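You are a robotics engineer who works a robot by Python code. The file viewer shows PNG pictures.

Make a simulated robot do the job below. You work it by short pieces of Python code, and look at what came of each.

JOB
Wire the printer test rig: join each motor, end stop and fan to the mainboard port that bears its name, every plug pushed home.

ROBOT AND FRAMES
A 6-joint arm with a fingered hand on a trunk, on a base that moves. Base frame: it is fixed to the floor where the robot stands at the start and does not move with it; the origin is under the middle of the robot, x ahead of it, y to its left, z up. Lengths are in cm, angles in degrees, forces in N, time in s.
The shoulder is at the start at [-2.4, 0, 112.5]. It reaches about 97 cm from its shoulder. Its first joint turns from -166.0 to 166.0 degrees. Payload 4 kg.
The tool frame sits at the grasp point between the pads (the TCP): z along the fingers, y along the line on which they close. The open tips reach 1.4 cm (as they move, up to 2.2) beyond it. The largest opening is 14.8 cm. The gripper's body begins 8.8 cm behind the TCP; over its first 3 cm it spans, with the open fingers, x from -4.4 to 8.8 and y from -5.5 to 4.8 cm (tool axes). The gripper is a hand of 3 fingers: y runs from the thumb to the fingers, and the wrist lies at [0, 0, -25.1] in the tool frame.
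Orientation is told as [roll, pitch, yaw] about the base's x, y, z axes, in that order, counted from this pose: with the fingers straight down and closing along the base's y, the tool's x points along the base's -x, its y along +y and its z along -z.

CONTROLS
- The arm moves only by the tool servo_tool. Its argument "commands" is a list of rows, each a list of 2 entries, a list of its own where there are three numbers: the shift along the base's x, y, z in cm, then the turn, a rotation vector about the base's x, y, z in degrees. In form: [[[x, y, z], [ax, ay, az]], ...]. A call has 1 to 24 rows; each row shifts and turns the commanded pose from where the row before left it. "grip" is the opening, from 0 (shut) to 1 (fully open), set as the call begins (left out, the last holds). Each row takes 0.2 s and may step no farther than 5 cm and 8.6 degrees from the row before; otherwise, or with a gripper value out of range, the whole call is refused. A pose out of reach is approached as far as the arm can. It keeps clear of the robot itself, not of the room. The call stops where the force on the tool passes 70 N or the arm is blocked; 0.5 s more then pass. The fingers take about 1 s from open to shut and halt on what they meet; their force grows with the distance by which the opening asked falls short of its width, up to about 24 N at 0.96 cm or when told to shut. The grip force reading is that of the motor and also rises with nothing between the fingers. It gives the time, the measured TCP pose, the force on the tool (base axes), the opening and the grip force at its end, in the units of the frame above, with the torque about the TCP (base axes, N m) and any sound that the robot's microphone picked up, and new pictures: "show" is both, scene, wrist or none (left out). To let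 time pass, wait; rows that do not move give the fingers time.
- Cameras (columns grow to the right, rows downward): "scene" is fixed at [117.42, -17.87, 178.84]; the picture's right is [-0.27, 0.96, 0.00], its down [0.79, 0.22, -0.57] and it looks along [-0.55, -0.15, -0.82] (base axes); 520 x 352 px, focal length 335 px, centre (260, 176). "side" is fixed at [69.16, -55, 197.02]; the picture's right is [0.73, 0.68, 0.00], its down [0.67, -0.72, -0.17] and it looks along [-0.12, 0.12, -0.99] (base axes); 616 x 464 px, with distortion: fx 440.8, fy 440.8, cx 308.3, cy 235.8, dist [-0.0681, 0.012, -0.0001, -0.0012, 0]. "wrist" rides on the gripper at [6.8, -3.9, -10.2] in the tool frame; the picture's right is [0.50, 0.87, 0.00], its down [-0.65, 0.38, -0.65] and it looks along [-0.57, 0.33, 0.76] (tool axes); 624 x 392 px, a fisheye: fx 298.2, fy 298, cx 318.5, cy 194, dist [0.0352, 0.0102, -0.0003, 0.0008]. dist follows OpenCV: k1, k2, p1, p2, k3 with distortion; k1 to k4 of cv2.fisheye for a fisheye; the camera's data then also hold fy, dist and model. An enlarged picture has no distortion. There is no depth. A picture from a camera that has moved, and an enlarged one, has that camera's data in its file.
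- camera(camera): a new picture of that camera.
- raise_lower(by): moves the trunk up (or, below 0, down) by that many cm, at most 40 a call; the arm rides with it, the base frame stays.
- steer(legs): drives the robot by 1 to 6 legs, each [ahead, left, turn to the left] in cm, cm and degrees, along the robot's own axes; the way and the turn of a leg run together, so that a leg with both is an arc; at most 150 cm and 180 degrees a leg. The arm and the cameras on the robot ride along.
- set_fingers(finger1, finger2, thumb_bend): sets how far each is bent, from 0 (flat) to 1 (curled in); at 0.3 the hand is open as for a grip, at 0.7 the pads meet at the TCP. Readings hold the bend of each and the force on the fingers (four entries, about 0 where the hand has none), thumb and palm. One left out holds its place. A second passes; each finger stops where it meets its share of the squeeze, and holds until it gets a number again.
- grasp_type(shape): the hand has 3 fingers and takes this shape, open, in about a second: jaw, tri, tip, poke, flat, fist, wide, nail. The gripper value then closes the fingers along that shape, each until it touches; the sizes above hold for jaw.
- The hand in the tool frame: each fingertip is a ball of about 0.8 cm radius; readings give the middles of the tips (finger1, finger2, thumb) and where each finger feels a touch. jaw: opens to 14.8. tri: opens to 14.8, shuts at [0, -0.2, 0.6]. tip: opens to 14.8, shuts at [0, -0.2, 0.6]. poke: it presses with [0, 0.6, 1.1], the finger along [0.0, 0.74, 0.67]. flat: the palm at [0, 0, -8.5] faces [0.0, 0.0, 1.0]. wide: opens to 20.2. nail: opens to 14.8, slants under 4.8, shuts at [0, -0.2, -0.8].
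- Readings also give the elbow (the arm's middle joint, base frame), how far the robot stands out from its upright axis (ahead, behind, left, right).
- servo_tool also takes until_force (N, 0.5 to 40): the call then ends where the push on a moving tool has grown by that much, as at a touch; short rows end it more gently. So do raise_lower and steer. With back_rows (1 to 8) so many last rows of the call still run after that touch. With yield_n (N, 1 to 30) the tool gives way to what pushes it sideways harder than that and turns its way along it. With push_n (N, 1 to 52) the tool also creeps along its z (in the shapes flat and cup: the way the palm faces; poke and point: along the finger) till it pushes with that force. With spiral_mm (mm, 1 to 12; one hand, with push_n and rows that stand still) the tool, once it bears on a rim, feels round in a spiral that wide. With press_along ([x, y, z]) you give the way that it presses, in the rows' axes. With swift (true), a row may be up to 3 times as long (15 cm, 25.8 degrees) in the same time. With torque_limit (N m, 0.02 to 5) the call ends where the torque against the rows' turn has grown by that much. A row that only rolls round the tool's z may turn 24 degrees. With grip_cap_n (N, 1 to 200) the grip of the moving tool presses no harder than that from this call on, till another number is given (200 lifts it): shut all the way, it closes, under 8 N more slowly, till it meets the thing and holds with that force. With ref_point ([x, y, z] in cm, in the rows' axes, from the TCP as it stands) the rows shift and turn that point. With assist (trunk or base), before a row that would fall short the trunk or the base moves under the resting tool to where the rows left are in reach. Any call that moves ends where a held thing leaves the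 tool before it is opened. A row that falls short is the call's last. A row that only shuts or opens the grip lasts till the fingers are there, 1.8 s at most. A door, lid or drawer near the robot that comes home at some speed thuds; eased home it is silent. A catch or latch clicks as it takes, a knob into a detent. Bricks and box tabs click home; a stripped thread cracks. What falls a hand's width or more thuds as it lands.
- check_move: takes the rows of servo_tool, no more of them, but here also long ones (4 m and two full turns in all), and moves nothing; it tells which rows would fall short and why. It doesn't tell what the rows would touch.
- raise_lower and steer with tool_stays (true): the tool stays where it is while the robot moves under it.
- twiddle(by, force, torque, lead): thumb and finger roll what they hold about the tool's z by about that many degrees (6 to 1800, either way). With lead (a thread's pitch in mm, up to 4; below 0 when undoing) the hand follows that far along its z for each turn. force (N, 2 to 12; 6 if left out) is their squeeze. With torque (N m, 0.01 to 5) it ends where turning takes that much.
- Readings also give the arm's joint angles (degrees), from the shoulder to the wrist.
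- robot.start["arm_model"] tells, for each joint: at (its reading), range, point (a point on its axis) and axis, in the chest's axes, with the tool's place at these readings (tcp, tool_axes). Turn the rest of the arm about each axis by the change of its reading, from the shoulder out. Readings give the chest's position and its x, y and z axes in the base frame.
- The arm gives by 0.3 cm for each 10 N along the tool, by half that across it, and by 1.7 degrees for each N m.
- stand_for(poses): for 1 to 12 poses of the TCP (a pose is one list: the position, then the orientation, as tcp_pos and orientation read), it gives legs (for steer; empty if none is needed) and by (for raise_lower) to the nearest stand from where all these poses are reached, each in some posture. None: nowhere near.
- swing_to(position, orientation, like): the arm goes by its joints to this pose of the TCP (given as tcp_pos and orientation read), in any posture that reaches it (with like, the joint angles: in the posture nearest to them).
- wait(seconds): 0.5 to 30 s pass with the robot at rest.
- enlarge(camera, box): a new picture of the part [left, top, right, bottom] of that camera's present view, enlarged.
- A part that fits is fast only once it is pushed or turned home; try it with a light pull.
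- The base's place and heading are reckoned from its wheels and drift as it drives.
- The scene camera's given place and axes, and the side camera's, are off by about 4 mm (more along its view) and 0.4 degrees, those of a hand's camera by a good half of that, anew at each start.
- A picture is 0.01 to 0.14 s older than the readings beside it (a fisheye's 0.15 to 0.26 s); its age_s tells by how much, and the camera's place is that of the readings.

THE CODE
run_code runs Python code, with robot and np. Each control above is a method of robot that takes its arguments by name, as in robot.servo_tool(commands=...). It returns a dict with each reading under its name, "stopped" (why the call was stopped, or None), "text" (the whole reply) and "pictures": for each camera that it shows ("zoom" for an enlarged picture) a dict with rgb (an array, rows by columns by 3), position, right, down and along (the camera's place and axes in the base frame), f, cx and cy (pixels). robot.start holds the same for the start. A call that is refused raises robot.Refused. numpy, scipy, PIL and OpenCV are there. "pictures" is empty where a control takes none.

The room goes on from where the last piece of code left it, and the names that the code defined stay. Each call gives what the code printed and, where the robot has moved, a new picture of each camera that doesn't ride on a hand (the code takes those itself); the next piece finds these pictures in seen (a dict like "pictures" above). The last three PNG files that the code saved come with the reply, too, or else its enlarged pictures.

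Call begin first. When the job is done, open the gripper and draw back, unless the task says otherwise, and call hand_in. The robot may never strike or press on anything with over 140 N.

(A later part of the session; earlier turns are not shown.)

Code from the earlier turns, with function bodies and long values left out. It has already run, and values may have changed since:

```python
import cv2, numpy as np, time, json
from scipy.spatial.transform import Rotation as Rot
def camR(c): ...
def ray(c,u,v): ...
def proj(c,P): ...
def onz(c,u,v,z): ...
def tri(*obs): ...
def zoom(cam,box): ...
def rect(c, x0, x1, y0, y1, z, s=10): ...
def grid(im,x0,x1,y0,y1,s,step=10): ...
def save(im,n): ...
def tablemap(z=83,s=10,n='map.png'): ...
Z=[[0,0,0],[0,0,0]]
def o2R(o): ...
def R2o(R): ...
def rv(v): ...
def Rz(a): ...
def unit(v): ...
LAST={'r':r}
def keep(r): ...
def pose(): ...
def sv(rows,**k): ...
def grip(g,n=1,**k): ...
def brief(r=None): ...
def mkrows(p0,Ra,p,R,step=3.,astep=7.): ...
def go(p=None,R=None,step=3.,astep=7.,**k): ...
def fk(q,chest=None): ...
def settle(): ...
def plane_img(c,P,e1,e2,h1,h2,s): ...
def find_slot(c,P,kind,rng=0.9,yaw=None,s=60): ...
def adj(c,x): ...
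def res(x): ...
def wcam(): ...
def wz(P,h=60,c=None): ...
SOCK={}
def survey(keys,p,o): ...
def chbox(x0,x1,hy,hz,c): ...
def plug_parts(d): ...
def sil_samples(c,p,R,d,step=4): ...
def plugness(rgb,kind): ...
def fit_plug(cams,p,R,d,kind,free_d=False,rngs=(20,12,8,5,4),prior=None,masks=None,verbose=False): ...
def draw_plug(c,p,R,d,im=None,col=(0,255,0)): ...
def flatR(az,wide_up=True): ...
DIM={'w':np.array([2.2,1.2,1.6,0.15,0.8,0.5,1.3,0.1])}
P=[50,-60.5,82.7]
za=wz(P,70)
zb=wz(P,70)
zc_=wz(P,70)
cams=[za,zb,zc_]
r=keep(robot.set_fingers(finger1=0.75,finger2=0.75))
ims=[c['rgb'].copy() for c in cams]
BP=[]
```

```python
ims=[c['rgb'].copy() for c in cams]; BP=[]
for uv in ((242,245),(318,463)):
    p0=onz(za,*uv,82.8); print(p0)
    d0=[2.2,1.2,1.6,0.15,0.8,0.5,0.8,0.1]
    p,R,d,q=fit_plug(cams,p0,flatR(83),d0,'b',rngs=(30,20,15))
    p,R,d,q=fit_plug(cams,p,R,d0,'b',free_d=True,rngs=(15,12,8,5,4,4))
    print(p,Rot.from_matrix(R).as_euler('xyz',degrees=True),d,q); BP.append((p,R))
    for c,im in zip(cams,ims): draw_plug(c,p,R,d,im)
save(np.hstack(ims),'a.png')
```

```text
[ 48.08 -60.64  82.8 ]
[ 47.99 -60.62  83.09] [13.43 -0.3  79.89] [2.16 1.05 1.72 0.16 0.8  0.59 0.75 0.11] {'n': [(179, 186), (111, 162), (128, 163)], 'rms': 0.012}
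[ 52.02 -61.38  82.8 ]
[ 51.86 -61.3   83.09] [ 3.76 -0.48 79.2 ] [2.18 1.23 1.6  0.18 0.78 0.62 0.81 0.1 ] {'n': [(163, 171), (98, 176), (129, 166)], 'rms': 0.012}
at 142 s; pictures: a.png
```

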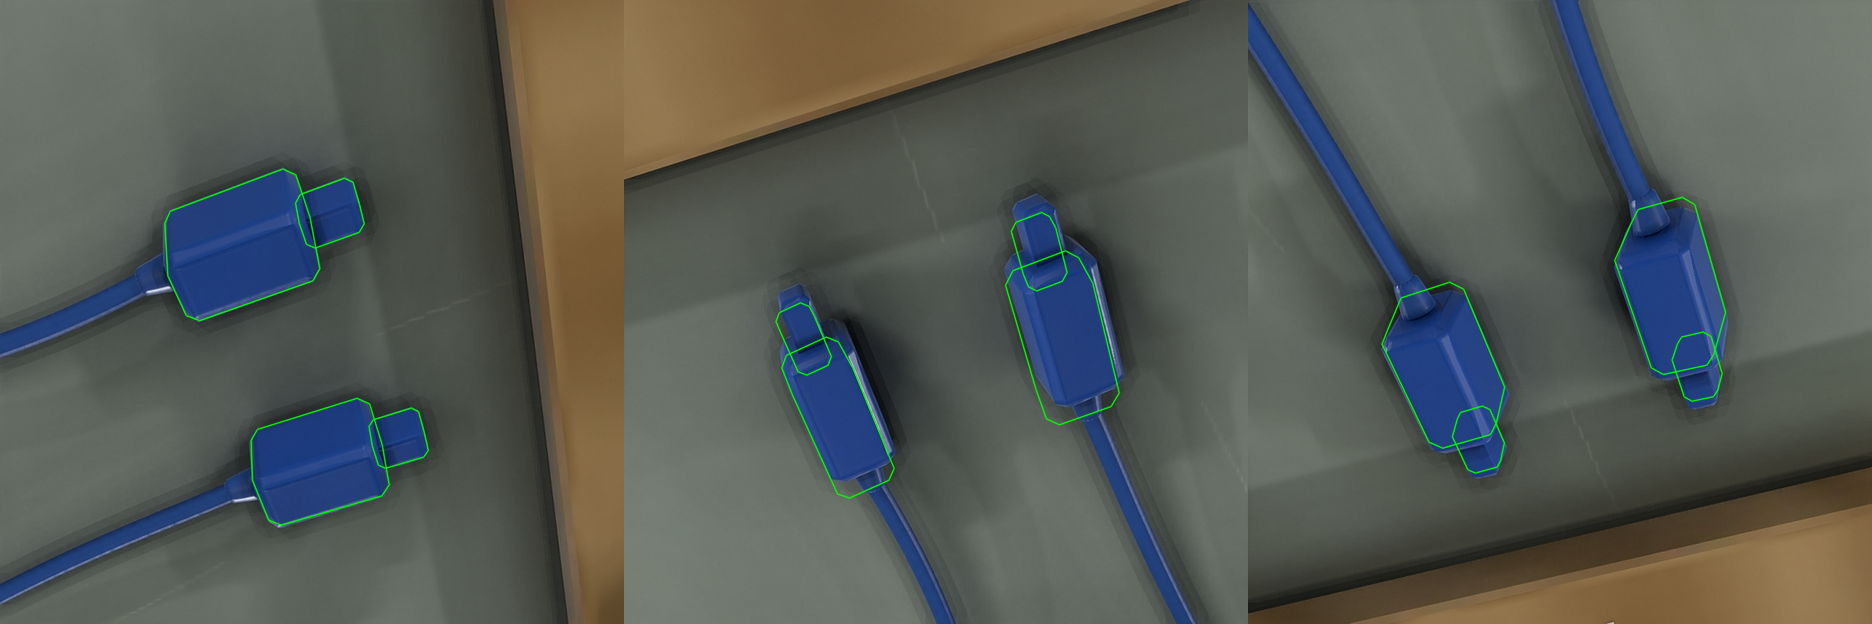

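```python
r=keep(robot.grasp_type(shape='tip')); grip(0.8)
go([54,-53,93],o2R([0,0,-45])); settle()
z0=wz(SOCK['dXS'],45); 
for i,(d,w) in enumerate([([1,0,0],[0,0,0]),([-1,0,0],[0,0,0]),([0,0,2],[0,0,0]),([0,2,0],[0,0,0]),([0,0,0],[0,0,8]),([0,0,0],[0,0,-8]),([0,0,0],[0,8,0]),([0.1,0,0],[0,0,0])]):
    d=np.array(d);w=np.array(w)
    sv([[d,w],[d,w],Z]); r=sv([[-d,-w],[-d,-w],Z,Z])
    z=wz(SOCK['dXS'],45); Q,sc=find_slot(z,SOCK['dXS'],'b')
    z2=dict(z); z2.update({k:z0[k] for k in ('position','right','down','along')}); Q2,_=find_slot(z2,SOCK['dXS'],'b')
    f=fk(r['joint angles'])
    print(r['tcp_pos'],r['orientation'],'fk',f[0],R2o(f[1]),'slot by reading',Q[:2],'by fixed pose',Q2[:2])
```

```text
[53.98, -52.79, 93.07] [0.2, -0.2, -45.2] fk [ 54.16 -53.09  93.04] [  0.09  -0.19 -45.04] slot by reading [ 56.93 -55.18] by fixed pose [ 56.93 -55.16]
[53.95, -52.82, 92.99] [0.1, -0.1, -45.2] fk [ 54.12 -52.99  93.01] [ -0.02  -0.03 -45.04] slot by reading [ 57.01 -55.14] by fixed pose [ 57.05 -55.14]
[53.96, -52.88, 93.0] [0.1, -0.2, -45.2] fk [ 54.11 -52.99  93.05] [  0.05  -0.11 -44.94] slot by reading [ 56.94 -55.2 ] by fixed pose [ 56.98 -55.2 ]
[54.1, -52.88, 92.88] [0.2, 0.0, -45.4] fk [ 54.21 -52.97  93.05] [  0.24   0.06 -45.32] slot by reading [ 56.94 -55.11] by fixed pose [ 56.92 -55.13]
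[54.03, -52.89, 93.04] [0.1, -0.1, -45.5] fk [ 54.19 -53.1   93.09] [  0.24  -0.06 -45.55] slot by reading [ 56.94 -55.07] by fixed pose [ 56.96 -55.16]
[54.04, -52.9, 93.04] [0.2, 0.0, -45.3] fk [ 54.19 -53.1   93.09] [  0.24  -0.06 -45.45] slot by reading [ 56.95 -55.06] by fixed pose [ 56.96 -55.15]
[54.11, -53.0, 92.98] [0.2, 0.1, -45.4] fk [ 54.22 -53.07  93.03] [  0.23   0.07 -45.32] slot by reading [ 57.09 -55.16] by fixed pose [ 56.92 -55.13]
[54.03, -52.87, 92.9] [0.2, 0.1, -45.4] fk [ 54.2  -53.07  93.  ] [  0.17   0.14 -45.32] slot by reading [ 57.06 -55.16] by fixed pose [ 56.91 -55.16]
at 160 s; pictures: scene, side, 248_zoom.png, 252_zoom.png, 256_zoom.png
```

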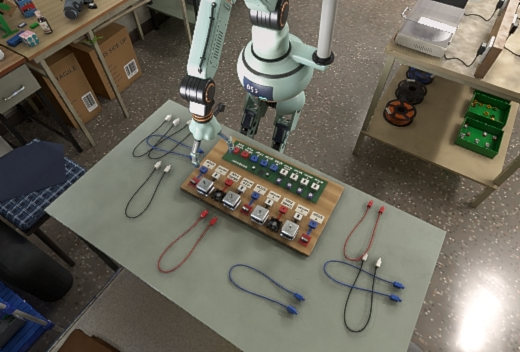

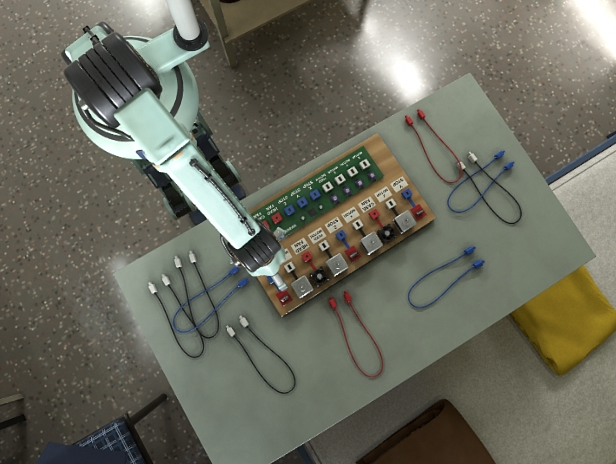

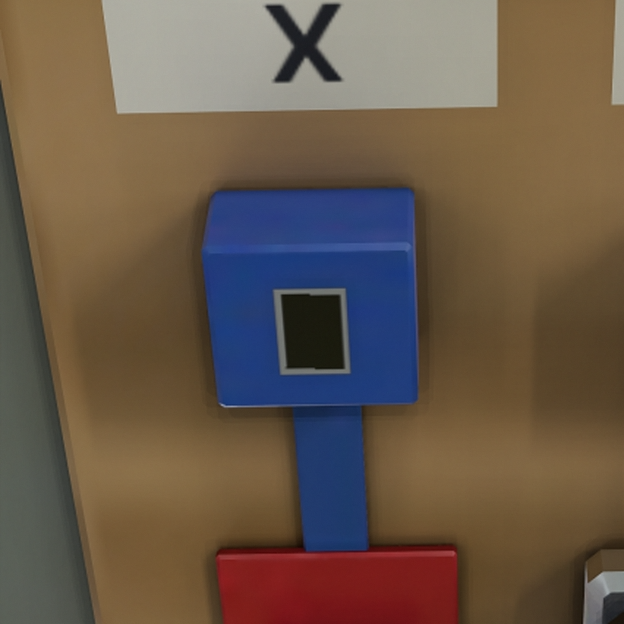

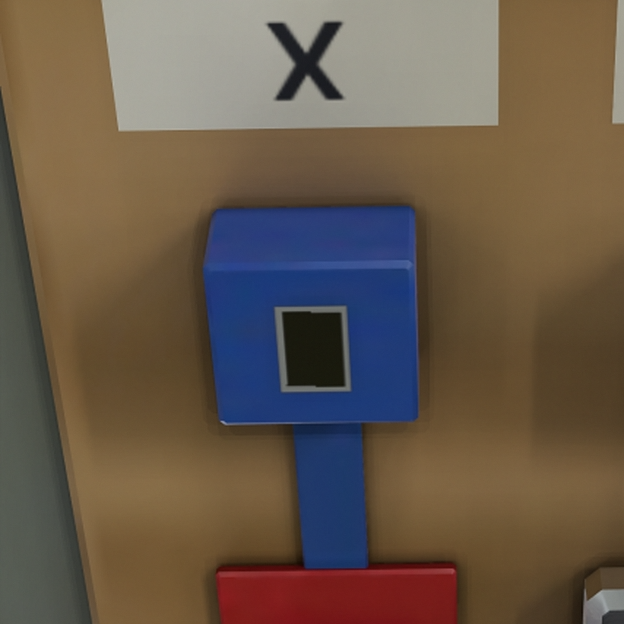

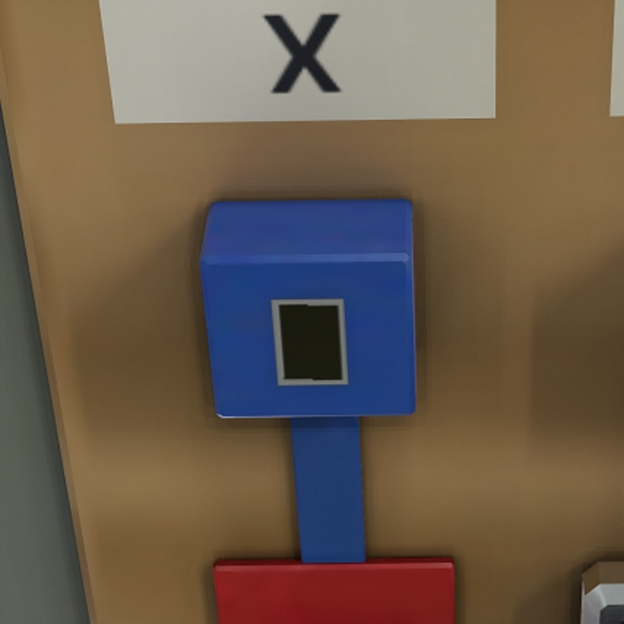

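```python
CMD={'p':pose()[0],'R':pose()[1]}
def sync():
    r=LAST['r']; CMD['p']=np.array(r['tcp_pos'],float); CMD['R']=o2R(r['orientation'])
def meas(): r=LAST['r']; return np.array(r['tcp_pos'],float),o2R(r['orientation'])
def pose(): return CMD['p'].copy(),CMD['R'].copy()
def ang(Ra,Rb): return np.degrees(Rot.from_matrix(Ra@Rb.T).magnitude())
def sv(rows,**k):
    r=keep(robot.servo_tool(commands=[[[float(x) for x in a],[float(x) for x in b]] for a,b in rows],**k))
    for a,b in rows: CMD['p']=CMD['p']+a; CMD['R']=rv(b)@CMD['R']
    p,R=meas(); F=np.linalg.norm(r['contact_force'])
    if r['stopped'] or 'push_n' in k or 'yield_n' in k or 'ref_point' in k or (np.linalg.norm(p-CMD['p'])>0.5+0.03*F) or (ang(R,CMD['R'])>1.5+0.3*F): sync()
    elif F<2 and np.any([np.any(a) or np.any(b) for a,b in rows]):
        CMD['p']=CMD['p']+0.25*(p-CMD['p']); CMD['R']=rv(0.25*Rot.from_matrix(R@CMD['R'].T).as_rotvec(degrees=True))@CMD['R']
    return r
def steer(legs,**k):
    r=keep(robot.steer(legs=legs,**k)); sync(); print('base',r['robot x, y, heading'],r['stopped']); return r
def fingers(**k): return keep(robot.set_fingers(**k))
def shape(s): return keep(robot.grasp_type(shape=s))
def totool(c):
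    p,R=meas(); d=dict(c); d['position']=R.T@(c['position']-p)
    for k in ('right','down','along'): d[k]=R.T@c[k]
    return d
r=fingers(finger1=0.65,finger2=0.65,thumb_bend=0.65); r=fingers(finger1=0.65,finger2=0.65,thumb_bend=0.65);print(r['fingertips'])
c=wcam(); ct=totool(c); print({k:ct[k] for k in ('position','right','down','along')})
im=cv2.resize(c['rgb'],None,fx=2,fy=2,interpolation=cv2.INTER_CUBIC)
for tip in r['fingertips']:
    uv=proj(ct,[tip])[0]; rad=0.8/np.linalg.norm(tip-ct['position'])*298
    cv2.circle(im,tuple((uv*2).astype(int)),int(rad*2),(0,255,0),1)
save(im,'a.png')
```

```text
[[1.53, 0.77, 0.55], [-1.51, 0.76, 0.57], [0.03, -1.66, 0.57]]
{'position': array([  6.61,  -4.01, -10.38]), 'right': array([ 0.51,  0.86, -0.01]), 'down': array([-0.65,  0.38, -0.66]), 'along': array([-0.57,  0.34,  0.75])}
at 163 s; pictures: scene, side, a.png
```

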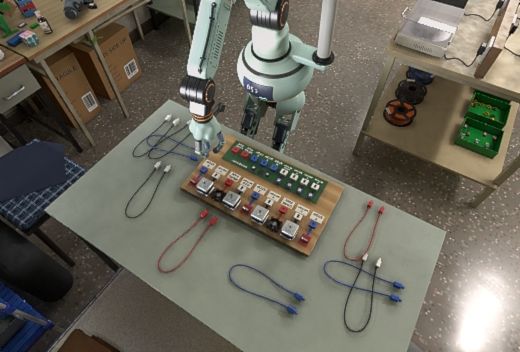

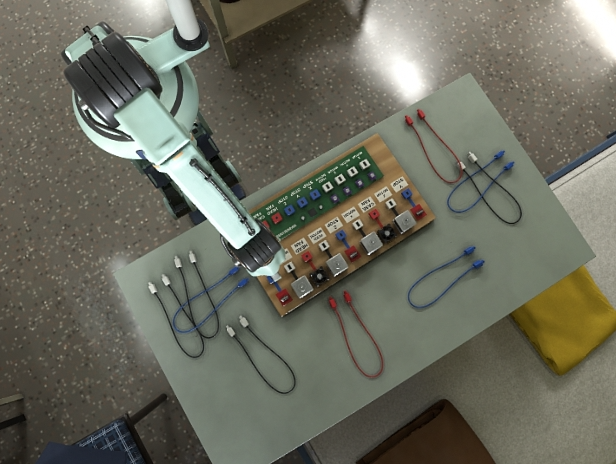

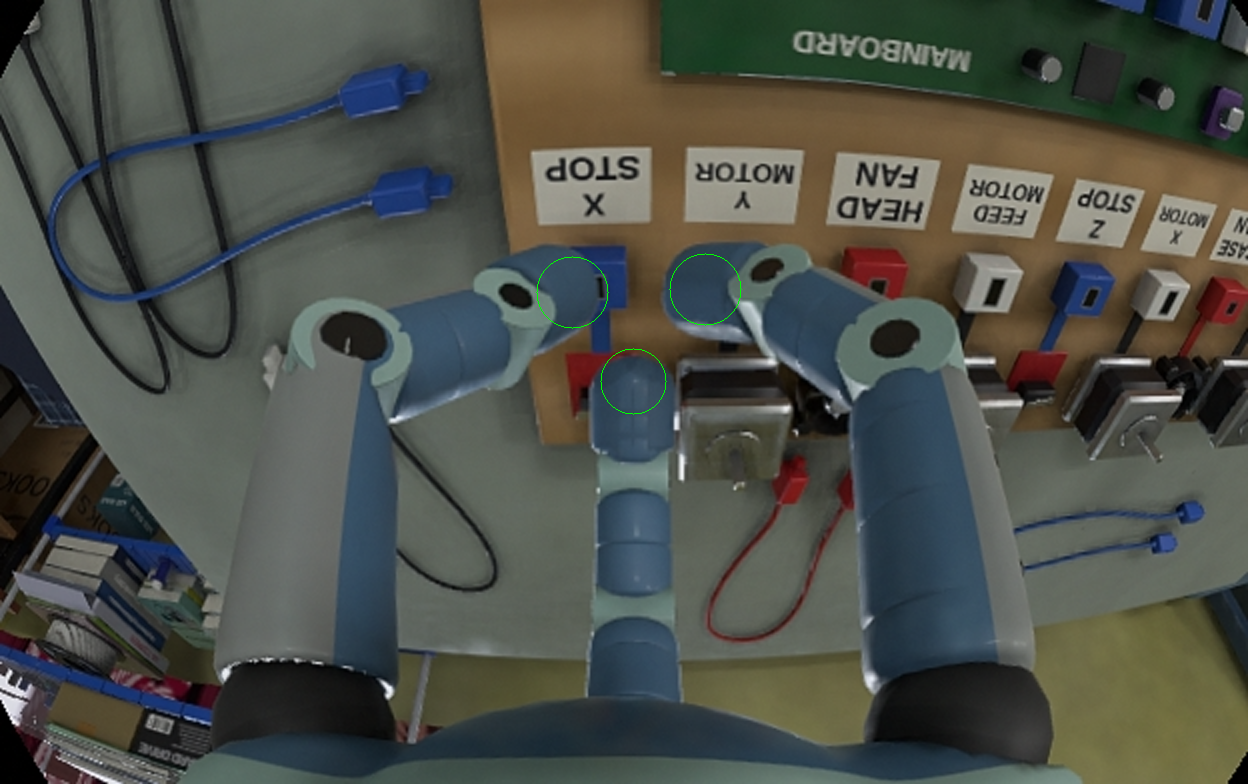

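```python
for nm,uv in (('dip',(516/2,296/2)),('pip',(353/2,335/2))):
    o,d=ray(ct,*uv); print(nm,o+d*(0.95-o[0])/d[0])
UP=np.array([0,0,1.])
def graspR(az,th):
    a=Rz(az)[:,0]; s,c=np.sin(np.radians(th)),np.cos(np.radians(th))
    z=s*a-c*UP; y=-(c*a+s*UP); return np.c_[np.cross(y,z),y,z]
def tips():
    p,R=meas(); return p+np.array(LAST['r']['fingertips'])@R.T
def touch(d=1.0,F=2.5,step=0.1,dirn=(0,0,-1)):
    n=int(round(d/step)); return sv([[np.array(dirn)*step,np.zeros(3)]]*min(n,24),until_force=F)
print(R2o(graspR(80,0)))
fingers(thumb_bend=0.6)
Pn=np.array([0,0.8,0.6])
T0=np.array([43,-60.5,0])
R=graspR(80,0)
go([44,-60,95],o2R([0,0,-110])); go([43,-60.5,92],R); brief()
go(T0+[0,0,84.2]-R@Pn,R); r=touch(2); brief(); print(tips())
go(pose()[0]+[0,0,3])
```

```text
dip [ 0.95 -3.   -1.86]
pip [ 0.95 -5.04 -4.32]
[  0.   0. 170.]
t 168.8 p [42.93, -60.58, 92.07] o [0.1, -0.3, 170.1] F [-0.2, -0.2, -0.4] T [-0.02, -0.03, 0.0] w 2.25 ff 0.1 q [3.2, 21.2, 0.0, 116.7, 0.7, 34.7, 80.7]   []
t 173.5 p [43.14, -59.64, 83.47] o [-0.3, 0.2, 170.4] F [0.9, -0.9, 1.4] T [-0.01, 0.01, -0.01] w 2.34 ff 0.1 q [2.1, 32.1, 0.0, 117.4, 1.2, 22.9, 81.1] STOP stopped in row 16: the force on the tool changed by as much as was asked; the commanded pose now lies on the row's line, as far along as the tool got []
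[[ 44.44 -60.82  82.88]
 [ 41.53 -60.13  82.89]
 [ 43.65 -57.13  82.87]]
at 174 s; pictures: scene, side
```

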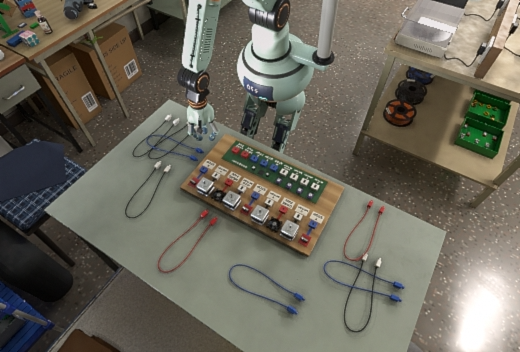

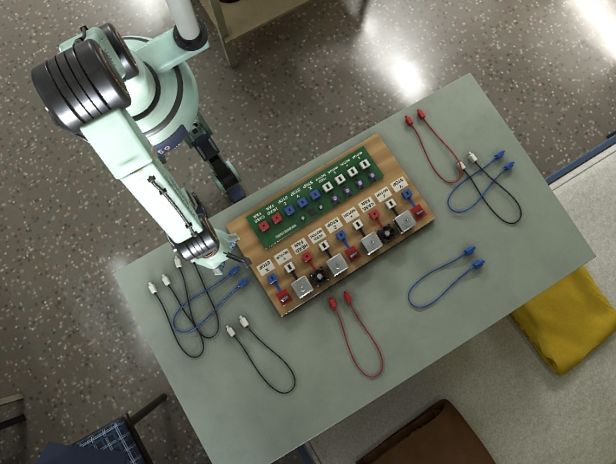

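```python
TZ=82.08
DIM['b']=np.array([2.2,1.2,1.6,0.16,0.8,0.55,0.8,0.1])
def chk(p,R):
    p0,Ra=pose(); t=robot.check_move(commands=[[list(map(float,np.array(p)-p0)),list(map(float,Rot.from_matrix(R@Ra.T).as_rotvec(degrees=True)))]])['text']; return t.split('\n')[0]
def plug_str(p,R):
    a=R[:,0]; az=np.degrees(np.arctan2(a[1],a[0])); el=np.degrees(np.arcsin(a[2]))
    h=np.cross(UP,a); h/=np.linalg.norm(h); v=np.cross(a,h)
    roll=np.degrees(np.arctan2(R[:,1]@v,R[:,1]@h)); roll=(roll+90)%180-90
    return 'p %s az %.1f el %.1f roll %.1f'%(p,az,el,roll)
def look_table(p,R,kind,h=45,zprior=True,rngs=(30,20,12,8,5,4)):
    z=wz(p,h); z0=p[2]
    pr=(lambda pp,RR:[(pp[2]-z0)/0.05]) if zprior else None
    p,R,d,q=fit_plug([z],p,R,DIM[kind],kind,prior=pr,rngs=rngs)
    print('plug',plug_str(p,R),q); return p,R,draw_plug(z,p,R,d)
pp=np.array([51.9,-61.3,TZ+0.8]); Rp=flatR(79.5)
R=graspR(79.5,50); tgt=pp+[0,0,4]-R@Pn
print(chk(tgt,R))
go(pose()[0]+[0,0,4]); go(tgt+[0,0,3],R); fingers(finger1=0.62,finger2=0.62,thumb_bend=0.58); go(tgt,R); settle(); brief()
pp,Rp,im=look_table(pp,Rp,'b'); save(im,'a.png'); save(wcam()['rgb'],'w.png')
```

```text
every row is in reach
t 179.2 p [51.86, -61.36, 87.8] o [-49.8, -0.2, 169.3] F [-0.1, 0.2, -0.3] T [0.03, -0.03, 0.04] w 3.3 ff 0.1 q [19.8, 50.7, 0.0, 84.8, 49.1, 72.7, 34.4]   []
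plug p [ 51.83 -61.1   82.86] az 75.3 el 7.7 roll 19.9 {'n': [(56, 157)], 'rms': 0.011}
at 179 s; pictures: scene, side, a.png, w.png
```

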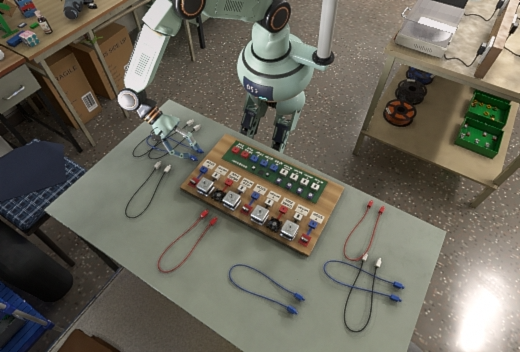

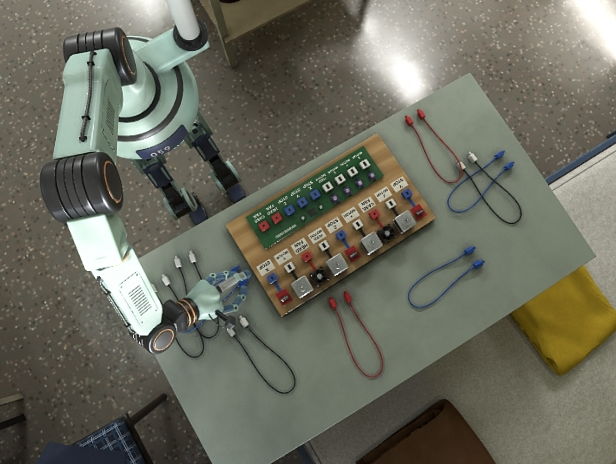

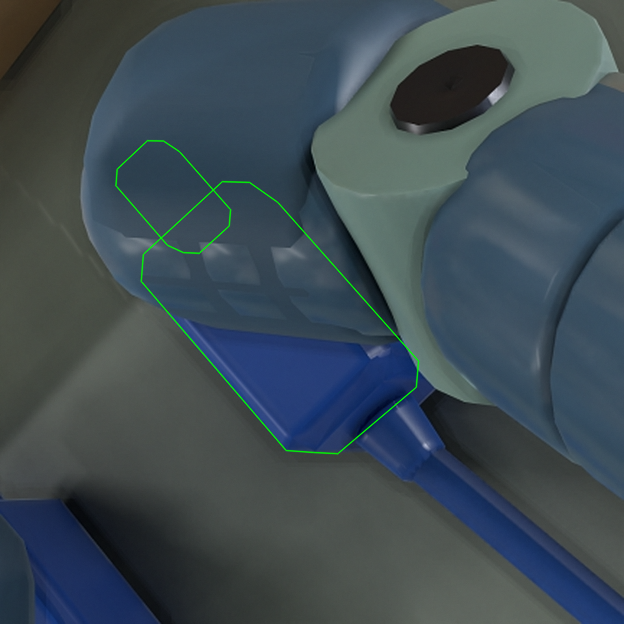

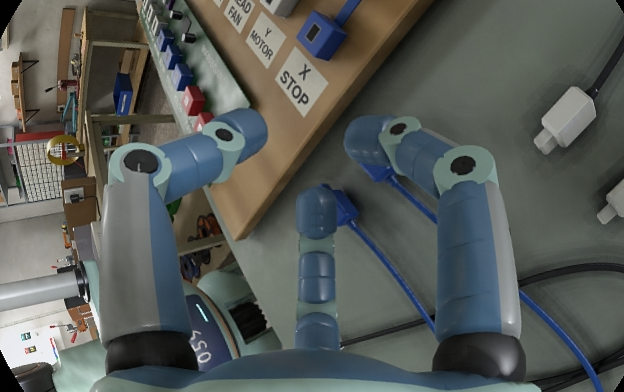

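```python
FD=[unit([0.866,0.5,0]),unit([-0.866,0.5,0]),np.array([0,-1.,0])]
def finger_chain(i):
    tip=np.array(LAST['r']['fingertips'][i]); e=FD[i]; rt=tip@e
    sl=np.clip(1.35-0.2*(rt-1.7),0.2,1.6)
    dip=tip+e*sl-np.array([0,0,np.sqrt(2.75**2-sl**2)]); s2=np.clip(2.04-0.33*(rt-1.7),0,2.4)
    pip=dip+e*s2-np.array([0,0,np.sqrt(3.2**2-s2**2)])
    return tip,dip,pip
def finger_mask(c,behind=None,pad=0.0,which=(0,1,2)):
    p,R=meas(); m=np.zeros(c['rgb'].shape[:2],np.uint8)
    for i in which:
        tip,dip,pip=finger_chain(i)
        pts=[(tip+(dip-tip)*t,1.0+0.15*t) for t in np.linspace(0,1,6)]+[(dip+(pip-dip)*t,1.2) for t in np.linspace(0,1,6)]
        for P,rad in pts:
            W=p+R@P; dist=np.linalg.norm(W-c['position'])
            if behind is not None and dist>behind: continue
            dv=unit(W-c['position']); e1=unit(np.cross(dv,[0.3,0.2,1])); e2=np.cross(dv,e1)
            t=np.linspace(0,2*np.pi,20)[:,None]; uv=proj(c,W+(rad+pad)*(np.cos(t)*e1+np.sin(t)*e2))
            cv2.fillPoly(m,[np.clip(uv,-5000,5000).astype(np.int32)],1)
    return m
def shade(im,m):
    cs,_=cv2.findContours(m,cv2.RETR_LIST,cv2.CHAIN_APPROX_NONE); cv2.drawContours(im,cs,-1,(255,255,0),1); return im
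def look_table(p,R,kind,h=45,zprior=True,rngs=(30,20,12,8,5,4),flat=True):
    z=wz(p,h); z0=p[2]; m=finger_mask(z,np.linalg.norm(p-z['position'])+0.3)
    k=2 if abs(R[2,2])>abs(R[2,1]) else 1
    def pr(pp,RR):
        o=[(pp[2]-z0)/0.05 if zprior else 0]
        if flat: o+=[RR[2,0]/0.03,RR[2,3-k]/0.05]
        return o
    p,R,d,q=fit_plug([z],p,R,DIM[kind],kind,prior=pr,rngs=rngs,masks=[m])
    print('plug',plug_str(p,R),q); return p,R,shade(draw_plug(z,p,R,d),m)
pp=np.array([51.9,-61.3,TZ+0.8]); Rp=flatR(79.5)
R=graspR(79.5,50); tgt=pp-R@Pn-R[:,2]*3.2
go(tgt,R); settle(); brief()
pp,Rp,im=look_table(pp,Rp,'b'); save(im,'a.png'); save(wcam()['rgb'],'w.png')
```

```text
t 180.6 p [51.42, -63.54, 86.02] o [-49.8, -0.2, 169.3] F [-0.1, 1.1, -0.2] T [0.0, 0.0, 0.01] w 3.3 ff 0.0 q [21.8, 54.1, 0.0, 81.3, 48.0, 73.9, 33.6]   []
plug p [ 51.81 -61.17  82.81] az 80.0 el 0.1 roll 9.5 {'n': [(116, 154)], 'rms': 0.011}
at 181 s; pictures: scene, side, a.png, w.png
```

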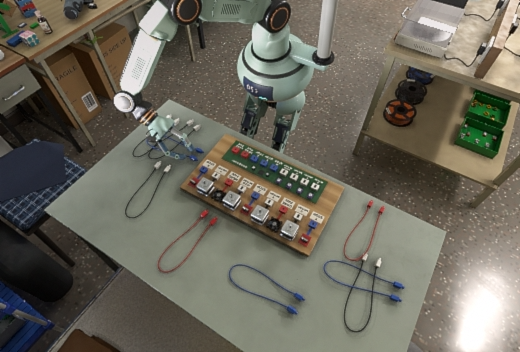

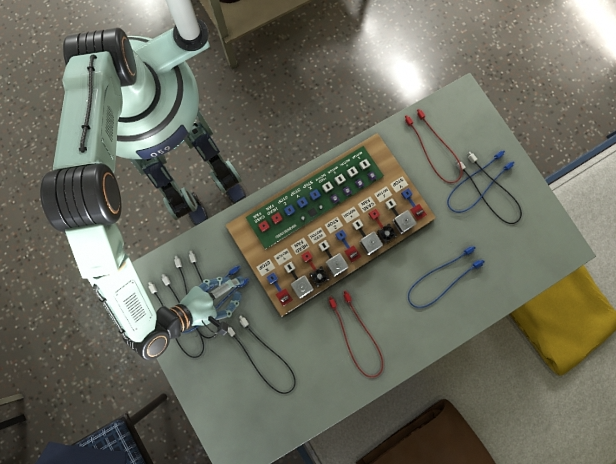

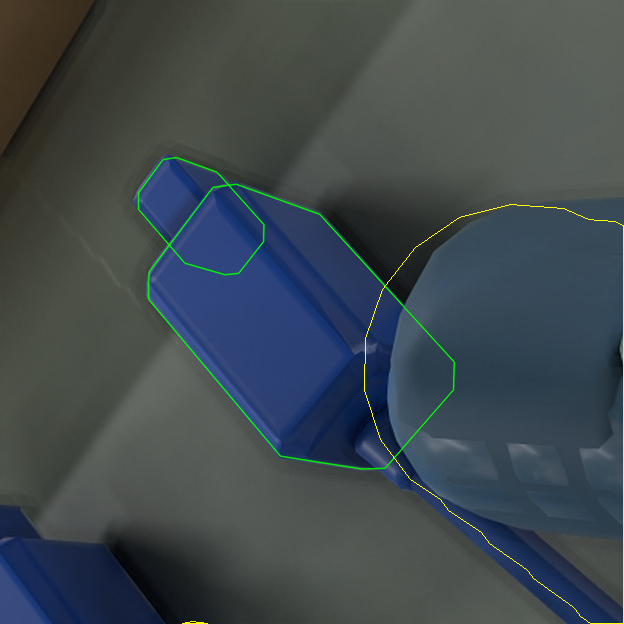

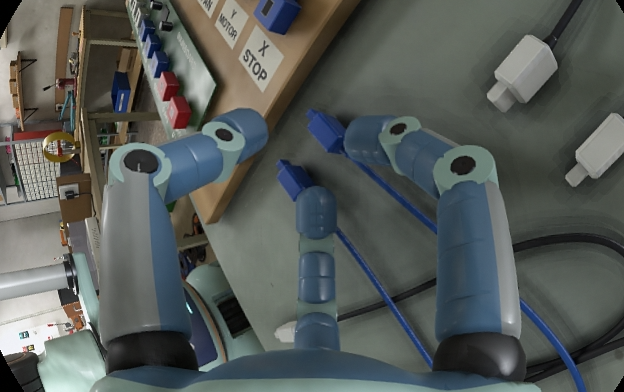

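```python
R=graspR(80,50); a=Rz(80)[:,0]
fingers(finger1=0.628,finger2=0.628,thumb_bend=0.6)
pin=pp-0.3*a; pin[2]=TZ+1.0
go(pin+[0,0,0.9]-R@Pn,R); settle(); brief()
r=touch(1.5,F=2); brief(); print(tips())
z=wz(pp,70); save(z['rgb'],'a.png')
save(zoom('side',[215,255,275,300])['rgb'],'b.png'); save(zoom('scene',[165,130,225,170])['rgb'],'c.png')
```

```text
t 183.2 p [51.69, -61.32, 85.11] o [-49.7, -0.4, 169.9] F [0.6, -0.1, 1.7] T [-0.01, 0.05, -0.01] w 2.76 ff 0.7 q [19.8, 54.1, 0.0, 83.2, 49.2, 71.8, 32.9]   []
t 184.6 p [51.76, -61.48, 84.9] o [-49.7, -0.3, 169.9] F [0.1, -0.3, -0.1] T [0.0, 0.04, 0.02] w 2.76 ff 0.1 q [19.8, 54.5, 0.0, 82.8, 49.2, 71.8, 32.8] STOP stopped in row 4: the force on the tool changed by as much as was asked; the commanded pose now lies on the row's line, as far along as the tool got []
[[ 53.66 -62.11  83.66]
 [ 49.6  -61.42  83.47]
 [ 52.18 -59.36  86.49]]
at 185 s; pictures: scene, side, a.png, b.png, c.png
```

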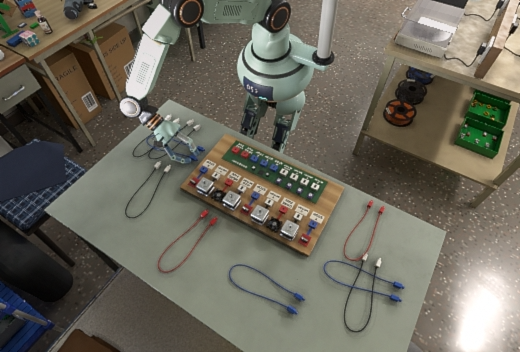

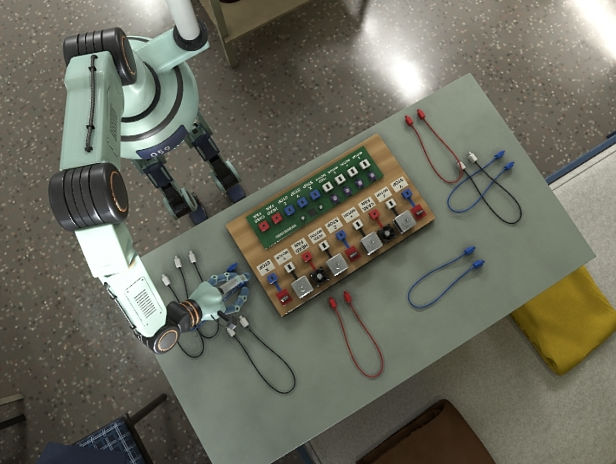

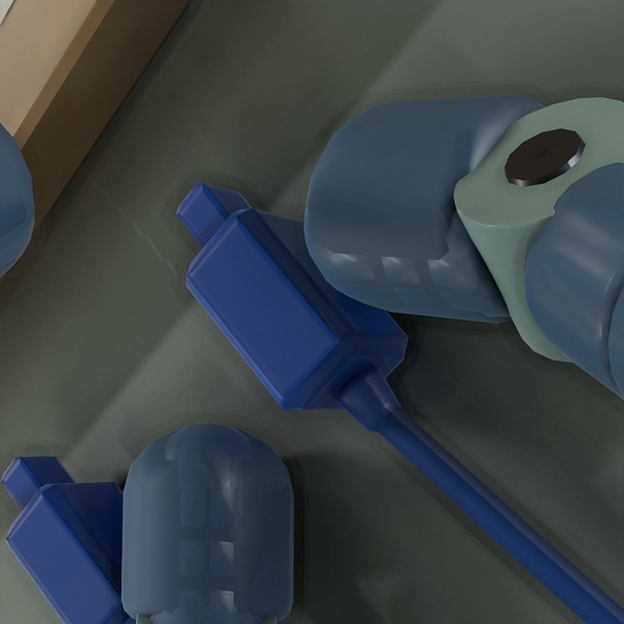

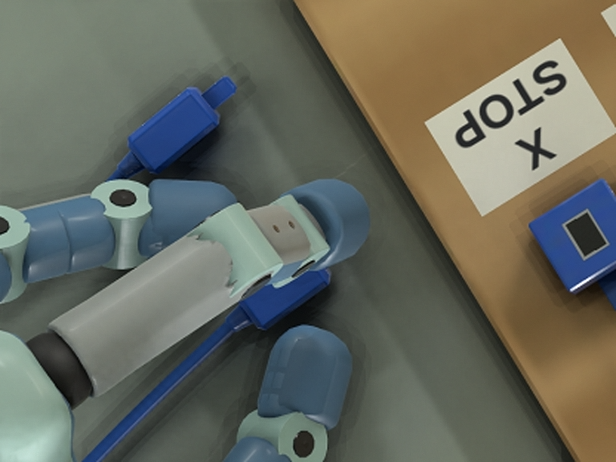

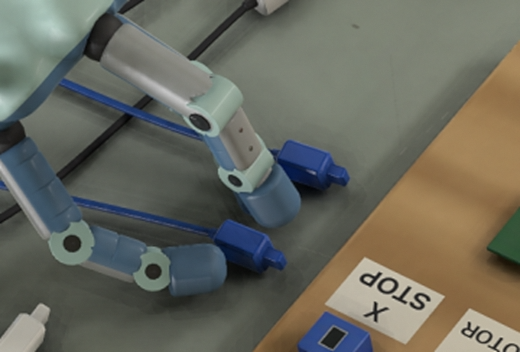

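```python
print(LAST['r']['text'])
r=fingers(finger1=0.638,finger2=0.645); print(r['bend'],r['fingertips'],r['finger forces'])
r=touch(1.0,F=3); brief(); print(tips()); print(r['text'])
z=wz(pp,70); save(z['rgb'],'a.png')
save(zoom('side',[215,255,275,300])['rgb'],'b.png'); save(zoom('scene',[165,130,225,170])['rgb'],'c.png')
```

```text
clock: 184.6
tcp_pos: [51.76, -61.48, 84.9]
orientation: [-49.7, -0.3, 169.9]
contact_force: [0.1, -0.3, -0.1]
wrist_torque: [0.0, 0.04, 0.02]
gripper_width: 2.76
finger_force: 0.1
shape: fingers
bend: [0.62, 0.61, 0.6]
finger forces: [0.0, 0.0, 0.0, 0.1, 0.0, 0.0]
fingertips: [[1.99, 1.12, 0.58], [-2.13, 1.31, 0.69], [0.03, -2.61, 0.62]]
joint angles: [19.8, 54.5, 0.0, 82.8, 49.2, 71.8, 32.8]
elbow: [30.47, -66.12, 126.89]
joints allow a turn about the tool's z of: [140.0, -200.0]
trunk travel left (down, up): [-27.5, 4.2]
robot x, y, heading: [3.69, -47.24, -15.3]
stands out: [60.2, 27.8, 35.9, 26.5]
chest position: [-1.36, -45.96, 112.97]
chest axes: [[0.9558, -0.2627, -0.1323], [0.265, 0.9643, 0.0], [0.1275, -0.0351, 0.9912]]
stopped in row 4: the force on the tool changed by as much as was asked; the commanded pose now lies on the row's line, as far along as the tool got
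[0.63, 0.64, 0.6] [[1.77, 0.97, 0.6], [-1.6, 1.02, 0.66], [0.03, -2.61, 0.62]] [0.0, 0.0, 0.0, 0.0, 0.0, 0.0]
t 188.1 p [51.87, -61.36, 84.08] o [-49.7, -0.3, 169.9] F [-0.4, 0.9, 1.0] T [-0.03, -0.01, 0.01] w 2.49 ff 0.1 q [19.8, 55.6, 0.0, 82.2, 49.4, 71.4, 32.3]   []
[[ 53.62 -61.77  83.01]
 [ 50.26 -61.23  82.88]
 [ 52.29 -59.24  85.67]]
clock: 188.1
tcp_pos: [51.87, -61.36, 84.08]
orientation: [-49.7, -0.3, 169.9]
contact_force: [-0.4, 0.9, 1.0]
wrist_torque: [-0.03, -0.01, 0.01]
gripper_width: 2.49
finger_force: 0.1
shape: fingers
bend: [0.64, 0.64, 0.6]
finger forces: [1.2, 0.0, 0.0, 0.0, 0.1, 0.1]
fingertips: [[1.8, 0.87, 0.61], [-1.6, 1.02, 0.66], [0.03, -2.61, 0.62]]
touch: [[2.04, 1.56, 1.1], -, -]
joint angles: [19.8, 55.6, 0.0, 82.2, 49.4, 71.4, 32.3]
elbow: [30.44, -65.88, 126.27]
joints allow a turn about the tool's z of: [140.0, -200.0]
trunk travel left (down, up): [-27.5, 4.2]
robot x, y, heading: [3.69, -47.24, -15.3]
stands out: [60.2, 27.8, 35.9, 26.5]
chest position: [-1.37, -45.95, 112.97]
chest axes: [[0.9558, -0.2627, -0.1321], [0.265, 0.9643, 0.0], [0.1274, -0.035, 0.9912]]
at 188 s; pictures: scene, side, a.png, b.png, c.png
```

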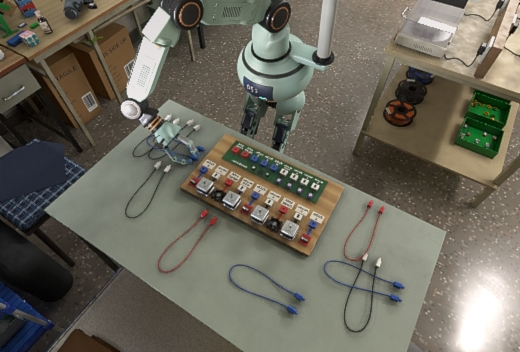

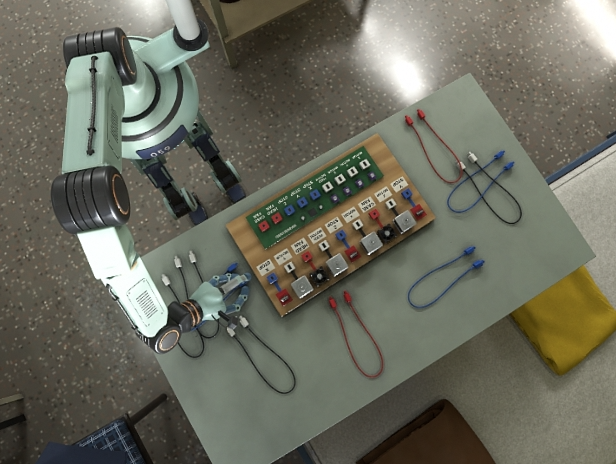

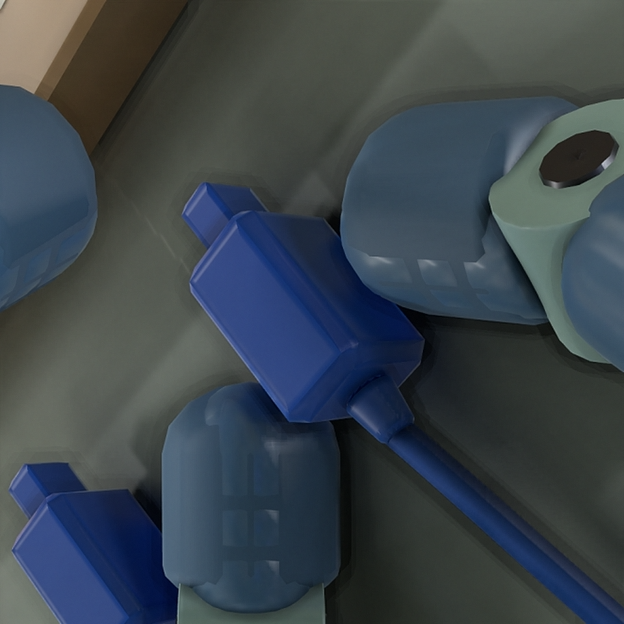

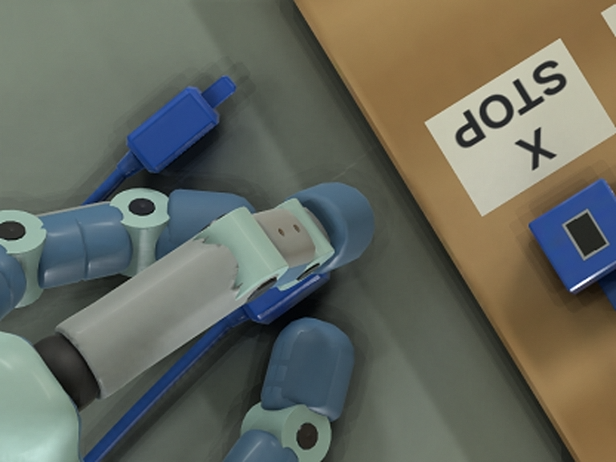

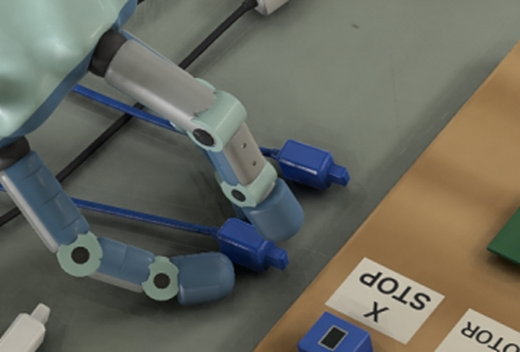

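```python
def fbrief():
    r=LAST['r']; print('bend',r['bend'],'tips',r['fingertips'],'ff',r['finger forces'],'touch',r.get('touch'),'F',r['contact_force'])
fingers(finger1=0.655,finger2=0.655); fbrief()
sv([[[0,0,-0.12],[0,0,0]],Z]); fbrief()
fingers(finger1=0.75,finger2=0.75); fbrief(); settle(); fbrief(); print(tips())
z=wz(pp,70); save(z['rgb'],'a.png')
save(zoom('side',[215,255,275,300])['rgb'],'b.png'); save(zoom('scene',[165,130,225,170])['rgb'],'c.png')
```

```text
bend [0.64, 0.65, 0.6] tips [[1.74, 0.89, 0.59], [-1.34, 0.77, 0.58], [0.03, -2.61, 0.62]] ff [0.5, 0.0, 0.0, 0.0, 0.0, 0.1] touch [[1.98, 1.6, 1.18], None, None] F [0.4, -1.0, 0.1]
bend [0.65, 0.65, 0.6] tips [[1.64, 0.8, 0.51], [-1.53, 0.77, 0.6], [0.03, -2.61, 0.62]] ff [1.5, 1.1, 0.0, 0.0, 0.1, 0.1] touch [[1.96, 1.47, 0.99], [-1.67, 1.54, 1.15], None] F [-0.7, 0.7, 3.1]
bend [0.67, 0.68, 0.6] tips [[1.22, 0.58, 0.59], [-1.09, 0.46, 0.46], [0.03, -2.61, 0.62]] ff [5.0, 4.9, 0.1, 0.0, 0.0, 0.1] touch [[0.68, 0.63, 0.67], [-0.5, 0.56, 0.56], None] F [0.0, 0.5, -0.6]
bend [0.67, 0.68, 0.6] tips [[1.22, 0.58, 0.59], [-1.09, 0.46, 0.46], [0.03, -2.61, 0.62]] ff [4.9, 4.9, 0.0, 0.1, 0.1, 0.0] touch [[0.7, 0.58, 0.58], [-0.45, 0.66, 0.54], None] F [0.5, -0.7, -0.6]
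[[ 53.13 -61.55  82.88]
 [ 50.85 -61.17  83.07]
 [ 52.34 -59.29  85.3 ]]
at 192 s; pictures: scene, side, a.png, b.png, c.png
```

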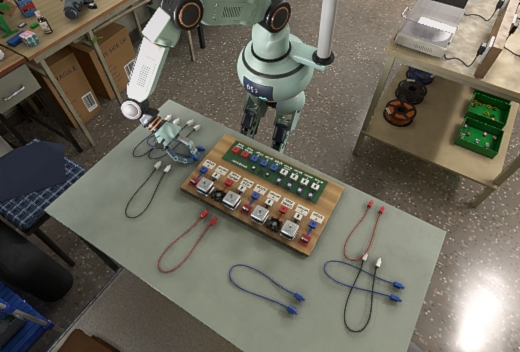

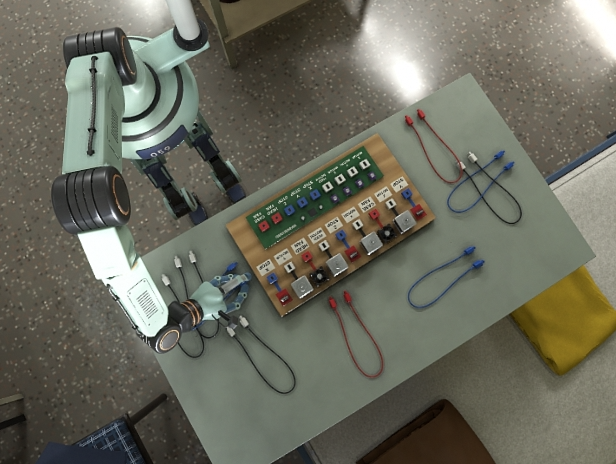

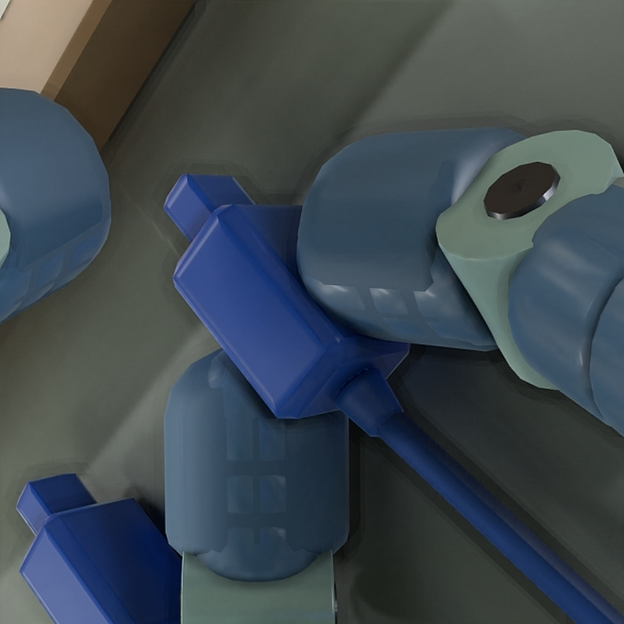

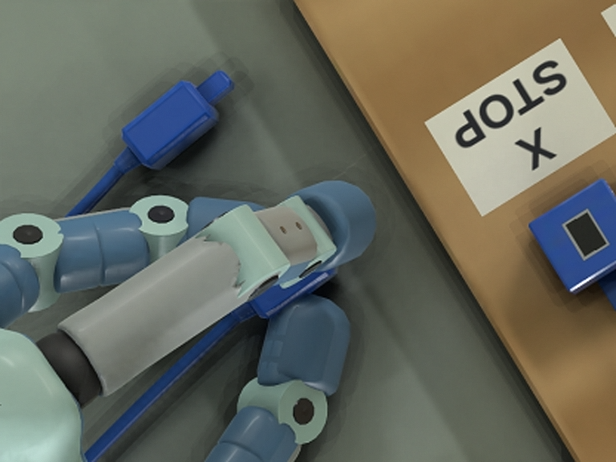

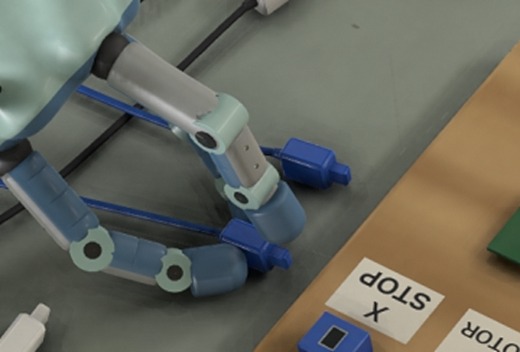

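```python
fingers(finger1=0.9,finger2=0.9); fbrief()
HOLD={}
def inhand(kind=None,pt=None,Rt=None,rngs=(20,12,8,5,4),h=50,xprior=0.06):
    # pose of the held plug in the tool frame
    kind=kind or HOLD['kind']; pt=HOLD['p'] if pt is None else pt; Rt=HOLD['R'] if Rt is None else Rt
    p,R=meas(); z=wz(p+R@(pt+Rt[:,0]*0.3),h); m=finger_mask(z,which=(0,2),pad=-0.05)
    t=np.array(LAST['r']['fingertips']); xm=(t[0,0]+t[1,0])/2
    k=1 if abs(Rt[0,1])>abs(Rt[0,2]) else 2
    def pr(pp,RR):
        a=R.T@(pp-p); b=R.T@RR
        return [(a[0]-xm)/xprior,b[0,0]/0.04,b[0,3-k]/0.04]
    pw,Rw,d,q=fit_plug([z],p+R@pt,R@Rt,DIM[kind],kind,prior=pr,rngs=rngs,masks=[m])
    HOLD.update(kind=kind,p=R.T@(pw-p),R=R.T@Rw,cam=z)
    a=HOLD['R'][:,0]; pin=(t[0]+t[1])/2; u=np.cross([1,0,0],a)
    print('inhand p',HOLD['p'],'theta %.1f'%np.degrees(np.arctan2(a[2],-a[1])),'ax %.1f'%np.degrees(a[0]),'roll %.1f'%np.degrees(HOLD['R'][0,3-k]),'pinch along %.2f up %.2f'%((pin-HOLD['p'])@a,(pin-HOLD['p'])@u),q,'| world',plug_str(pw,Rw))
    return shade(draw_plug(z,pw,Rw,d),m)
p,R=meas(); im0=inhand('b',R.T@(pp+[0.1,0,0]-p),R.T@flatR(80))
go(pose()[0]+[0,0,2],step=0.7); settle(); fbrief()
im1=inhand(); save(np.hstack([im0,im1]),'a.png')
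```

```text
bend [0.69, 0.7, 0.6] tips [[1.25, 0.19, 0.47], [-0.96, 0.19, 0.33], [0.03, -2.61, 0.62]] ff [8.8, 8.8, 0.0, 0.0, 0.1, 0.0] touch [[0.62, 0.19, 0.37], [-0.62, 0.19, 0.42], None] F [0.1, -0.8, -0.7]
inhand p [ 0.11 -0.06  0.23] theta 63.5 ax -7.1 roll 0.9 pinch along 0.04 up -0.30 {'n': [(52, 145)], 'rms': 0.018} | world p [ 52.07 -61.22  83.61] az 87.3 el -13.7 roll 3.0
bend [0.69, 0.7, 0.6] tips [[1.25, 0.19, 0.47], [-1.1, 0.09, 0.4], [0.03, -2.61, 0.62]] ff [8.6, 8.7, 0.0, 0.0, 0.1, 0.0] touch [[0.67, 0.14, 0.45], [-0.5, 0.19, 0.42], None] F [0.2, 0.0, 0.3]
inhand p [ 0.02 -0.15  0.74] theta 45.2 ax 0.8 roll 1.9 pinch along -0.42 up 0.01 {'n': [(92, 160)], 'rms': 0.011} | world p [ 51.8  -60.78  85.37] az 79.1 el 4.5 roll 2.2
at 194 s; pictures: scene, side, a.png
```

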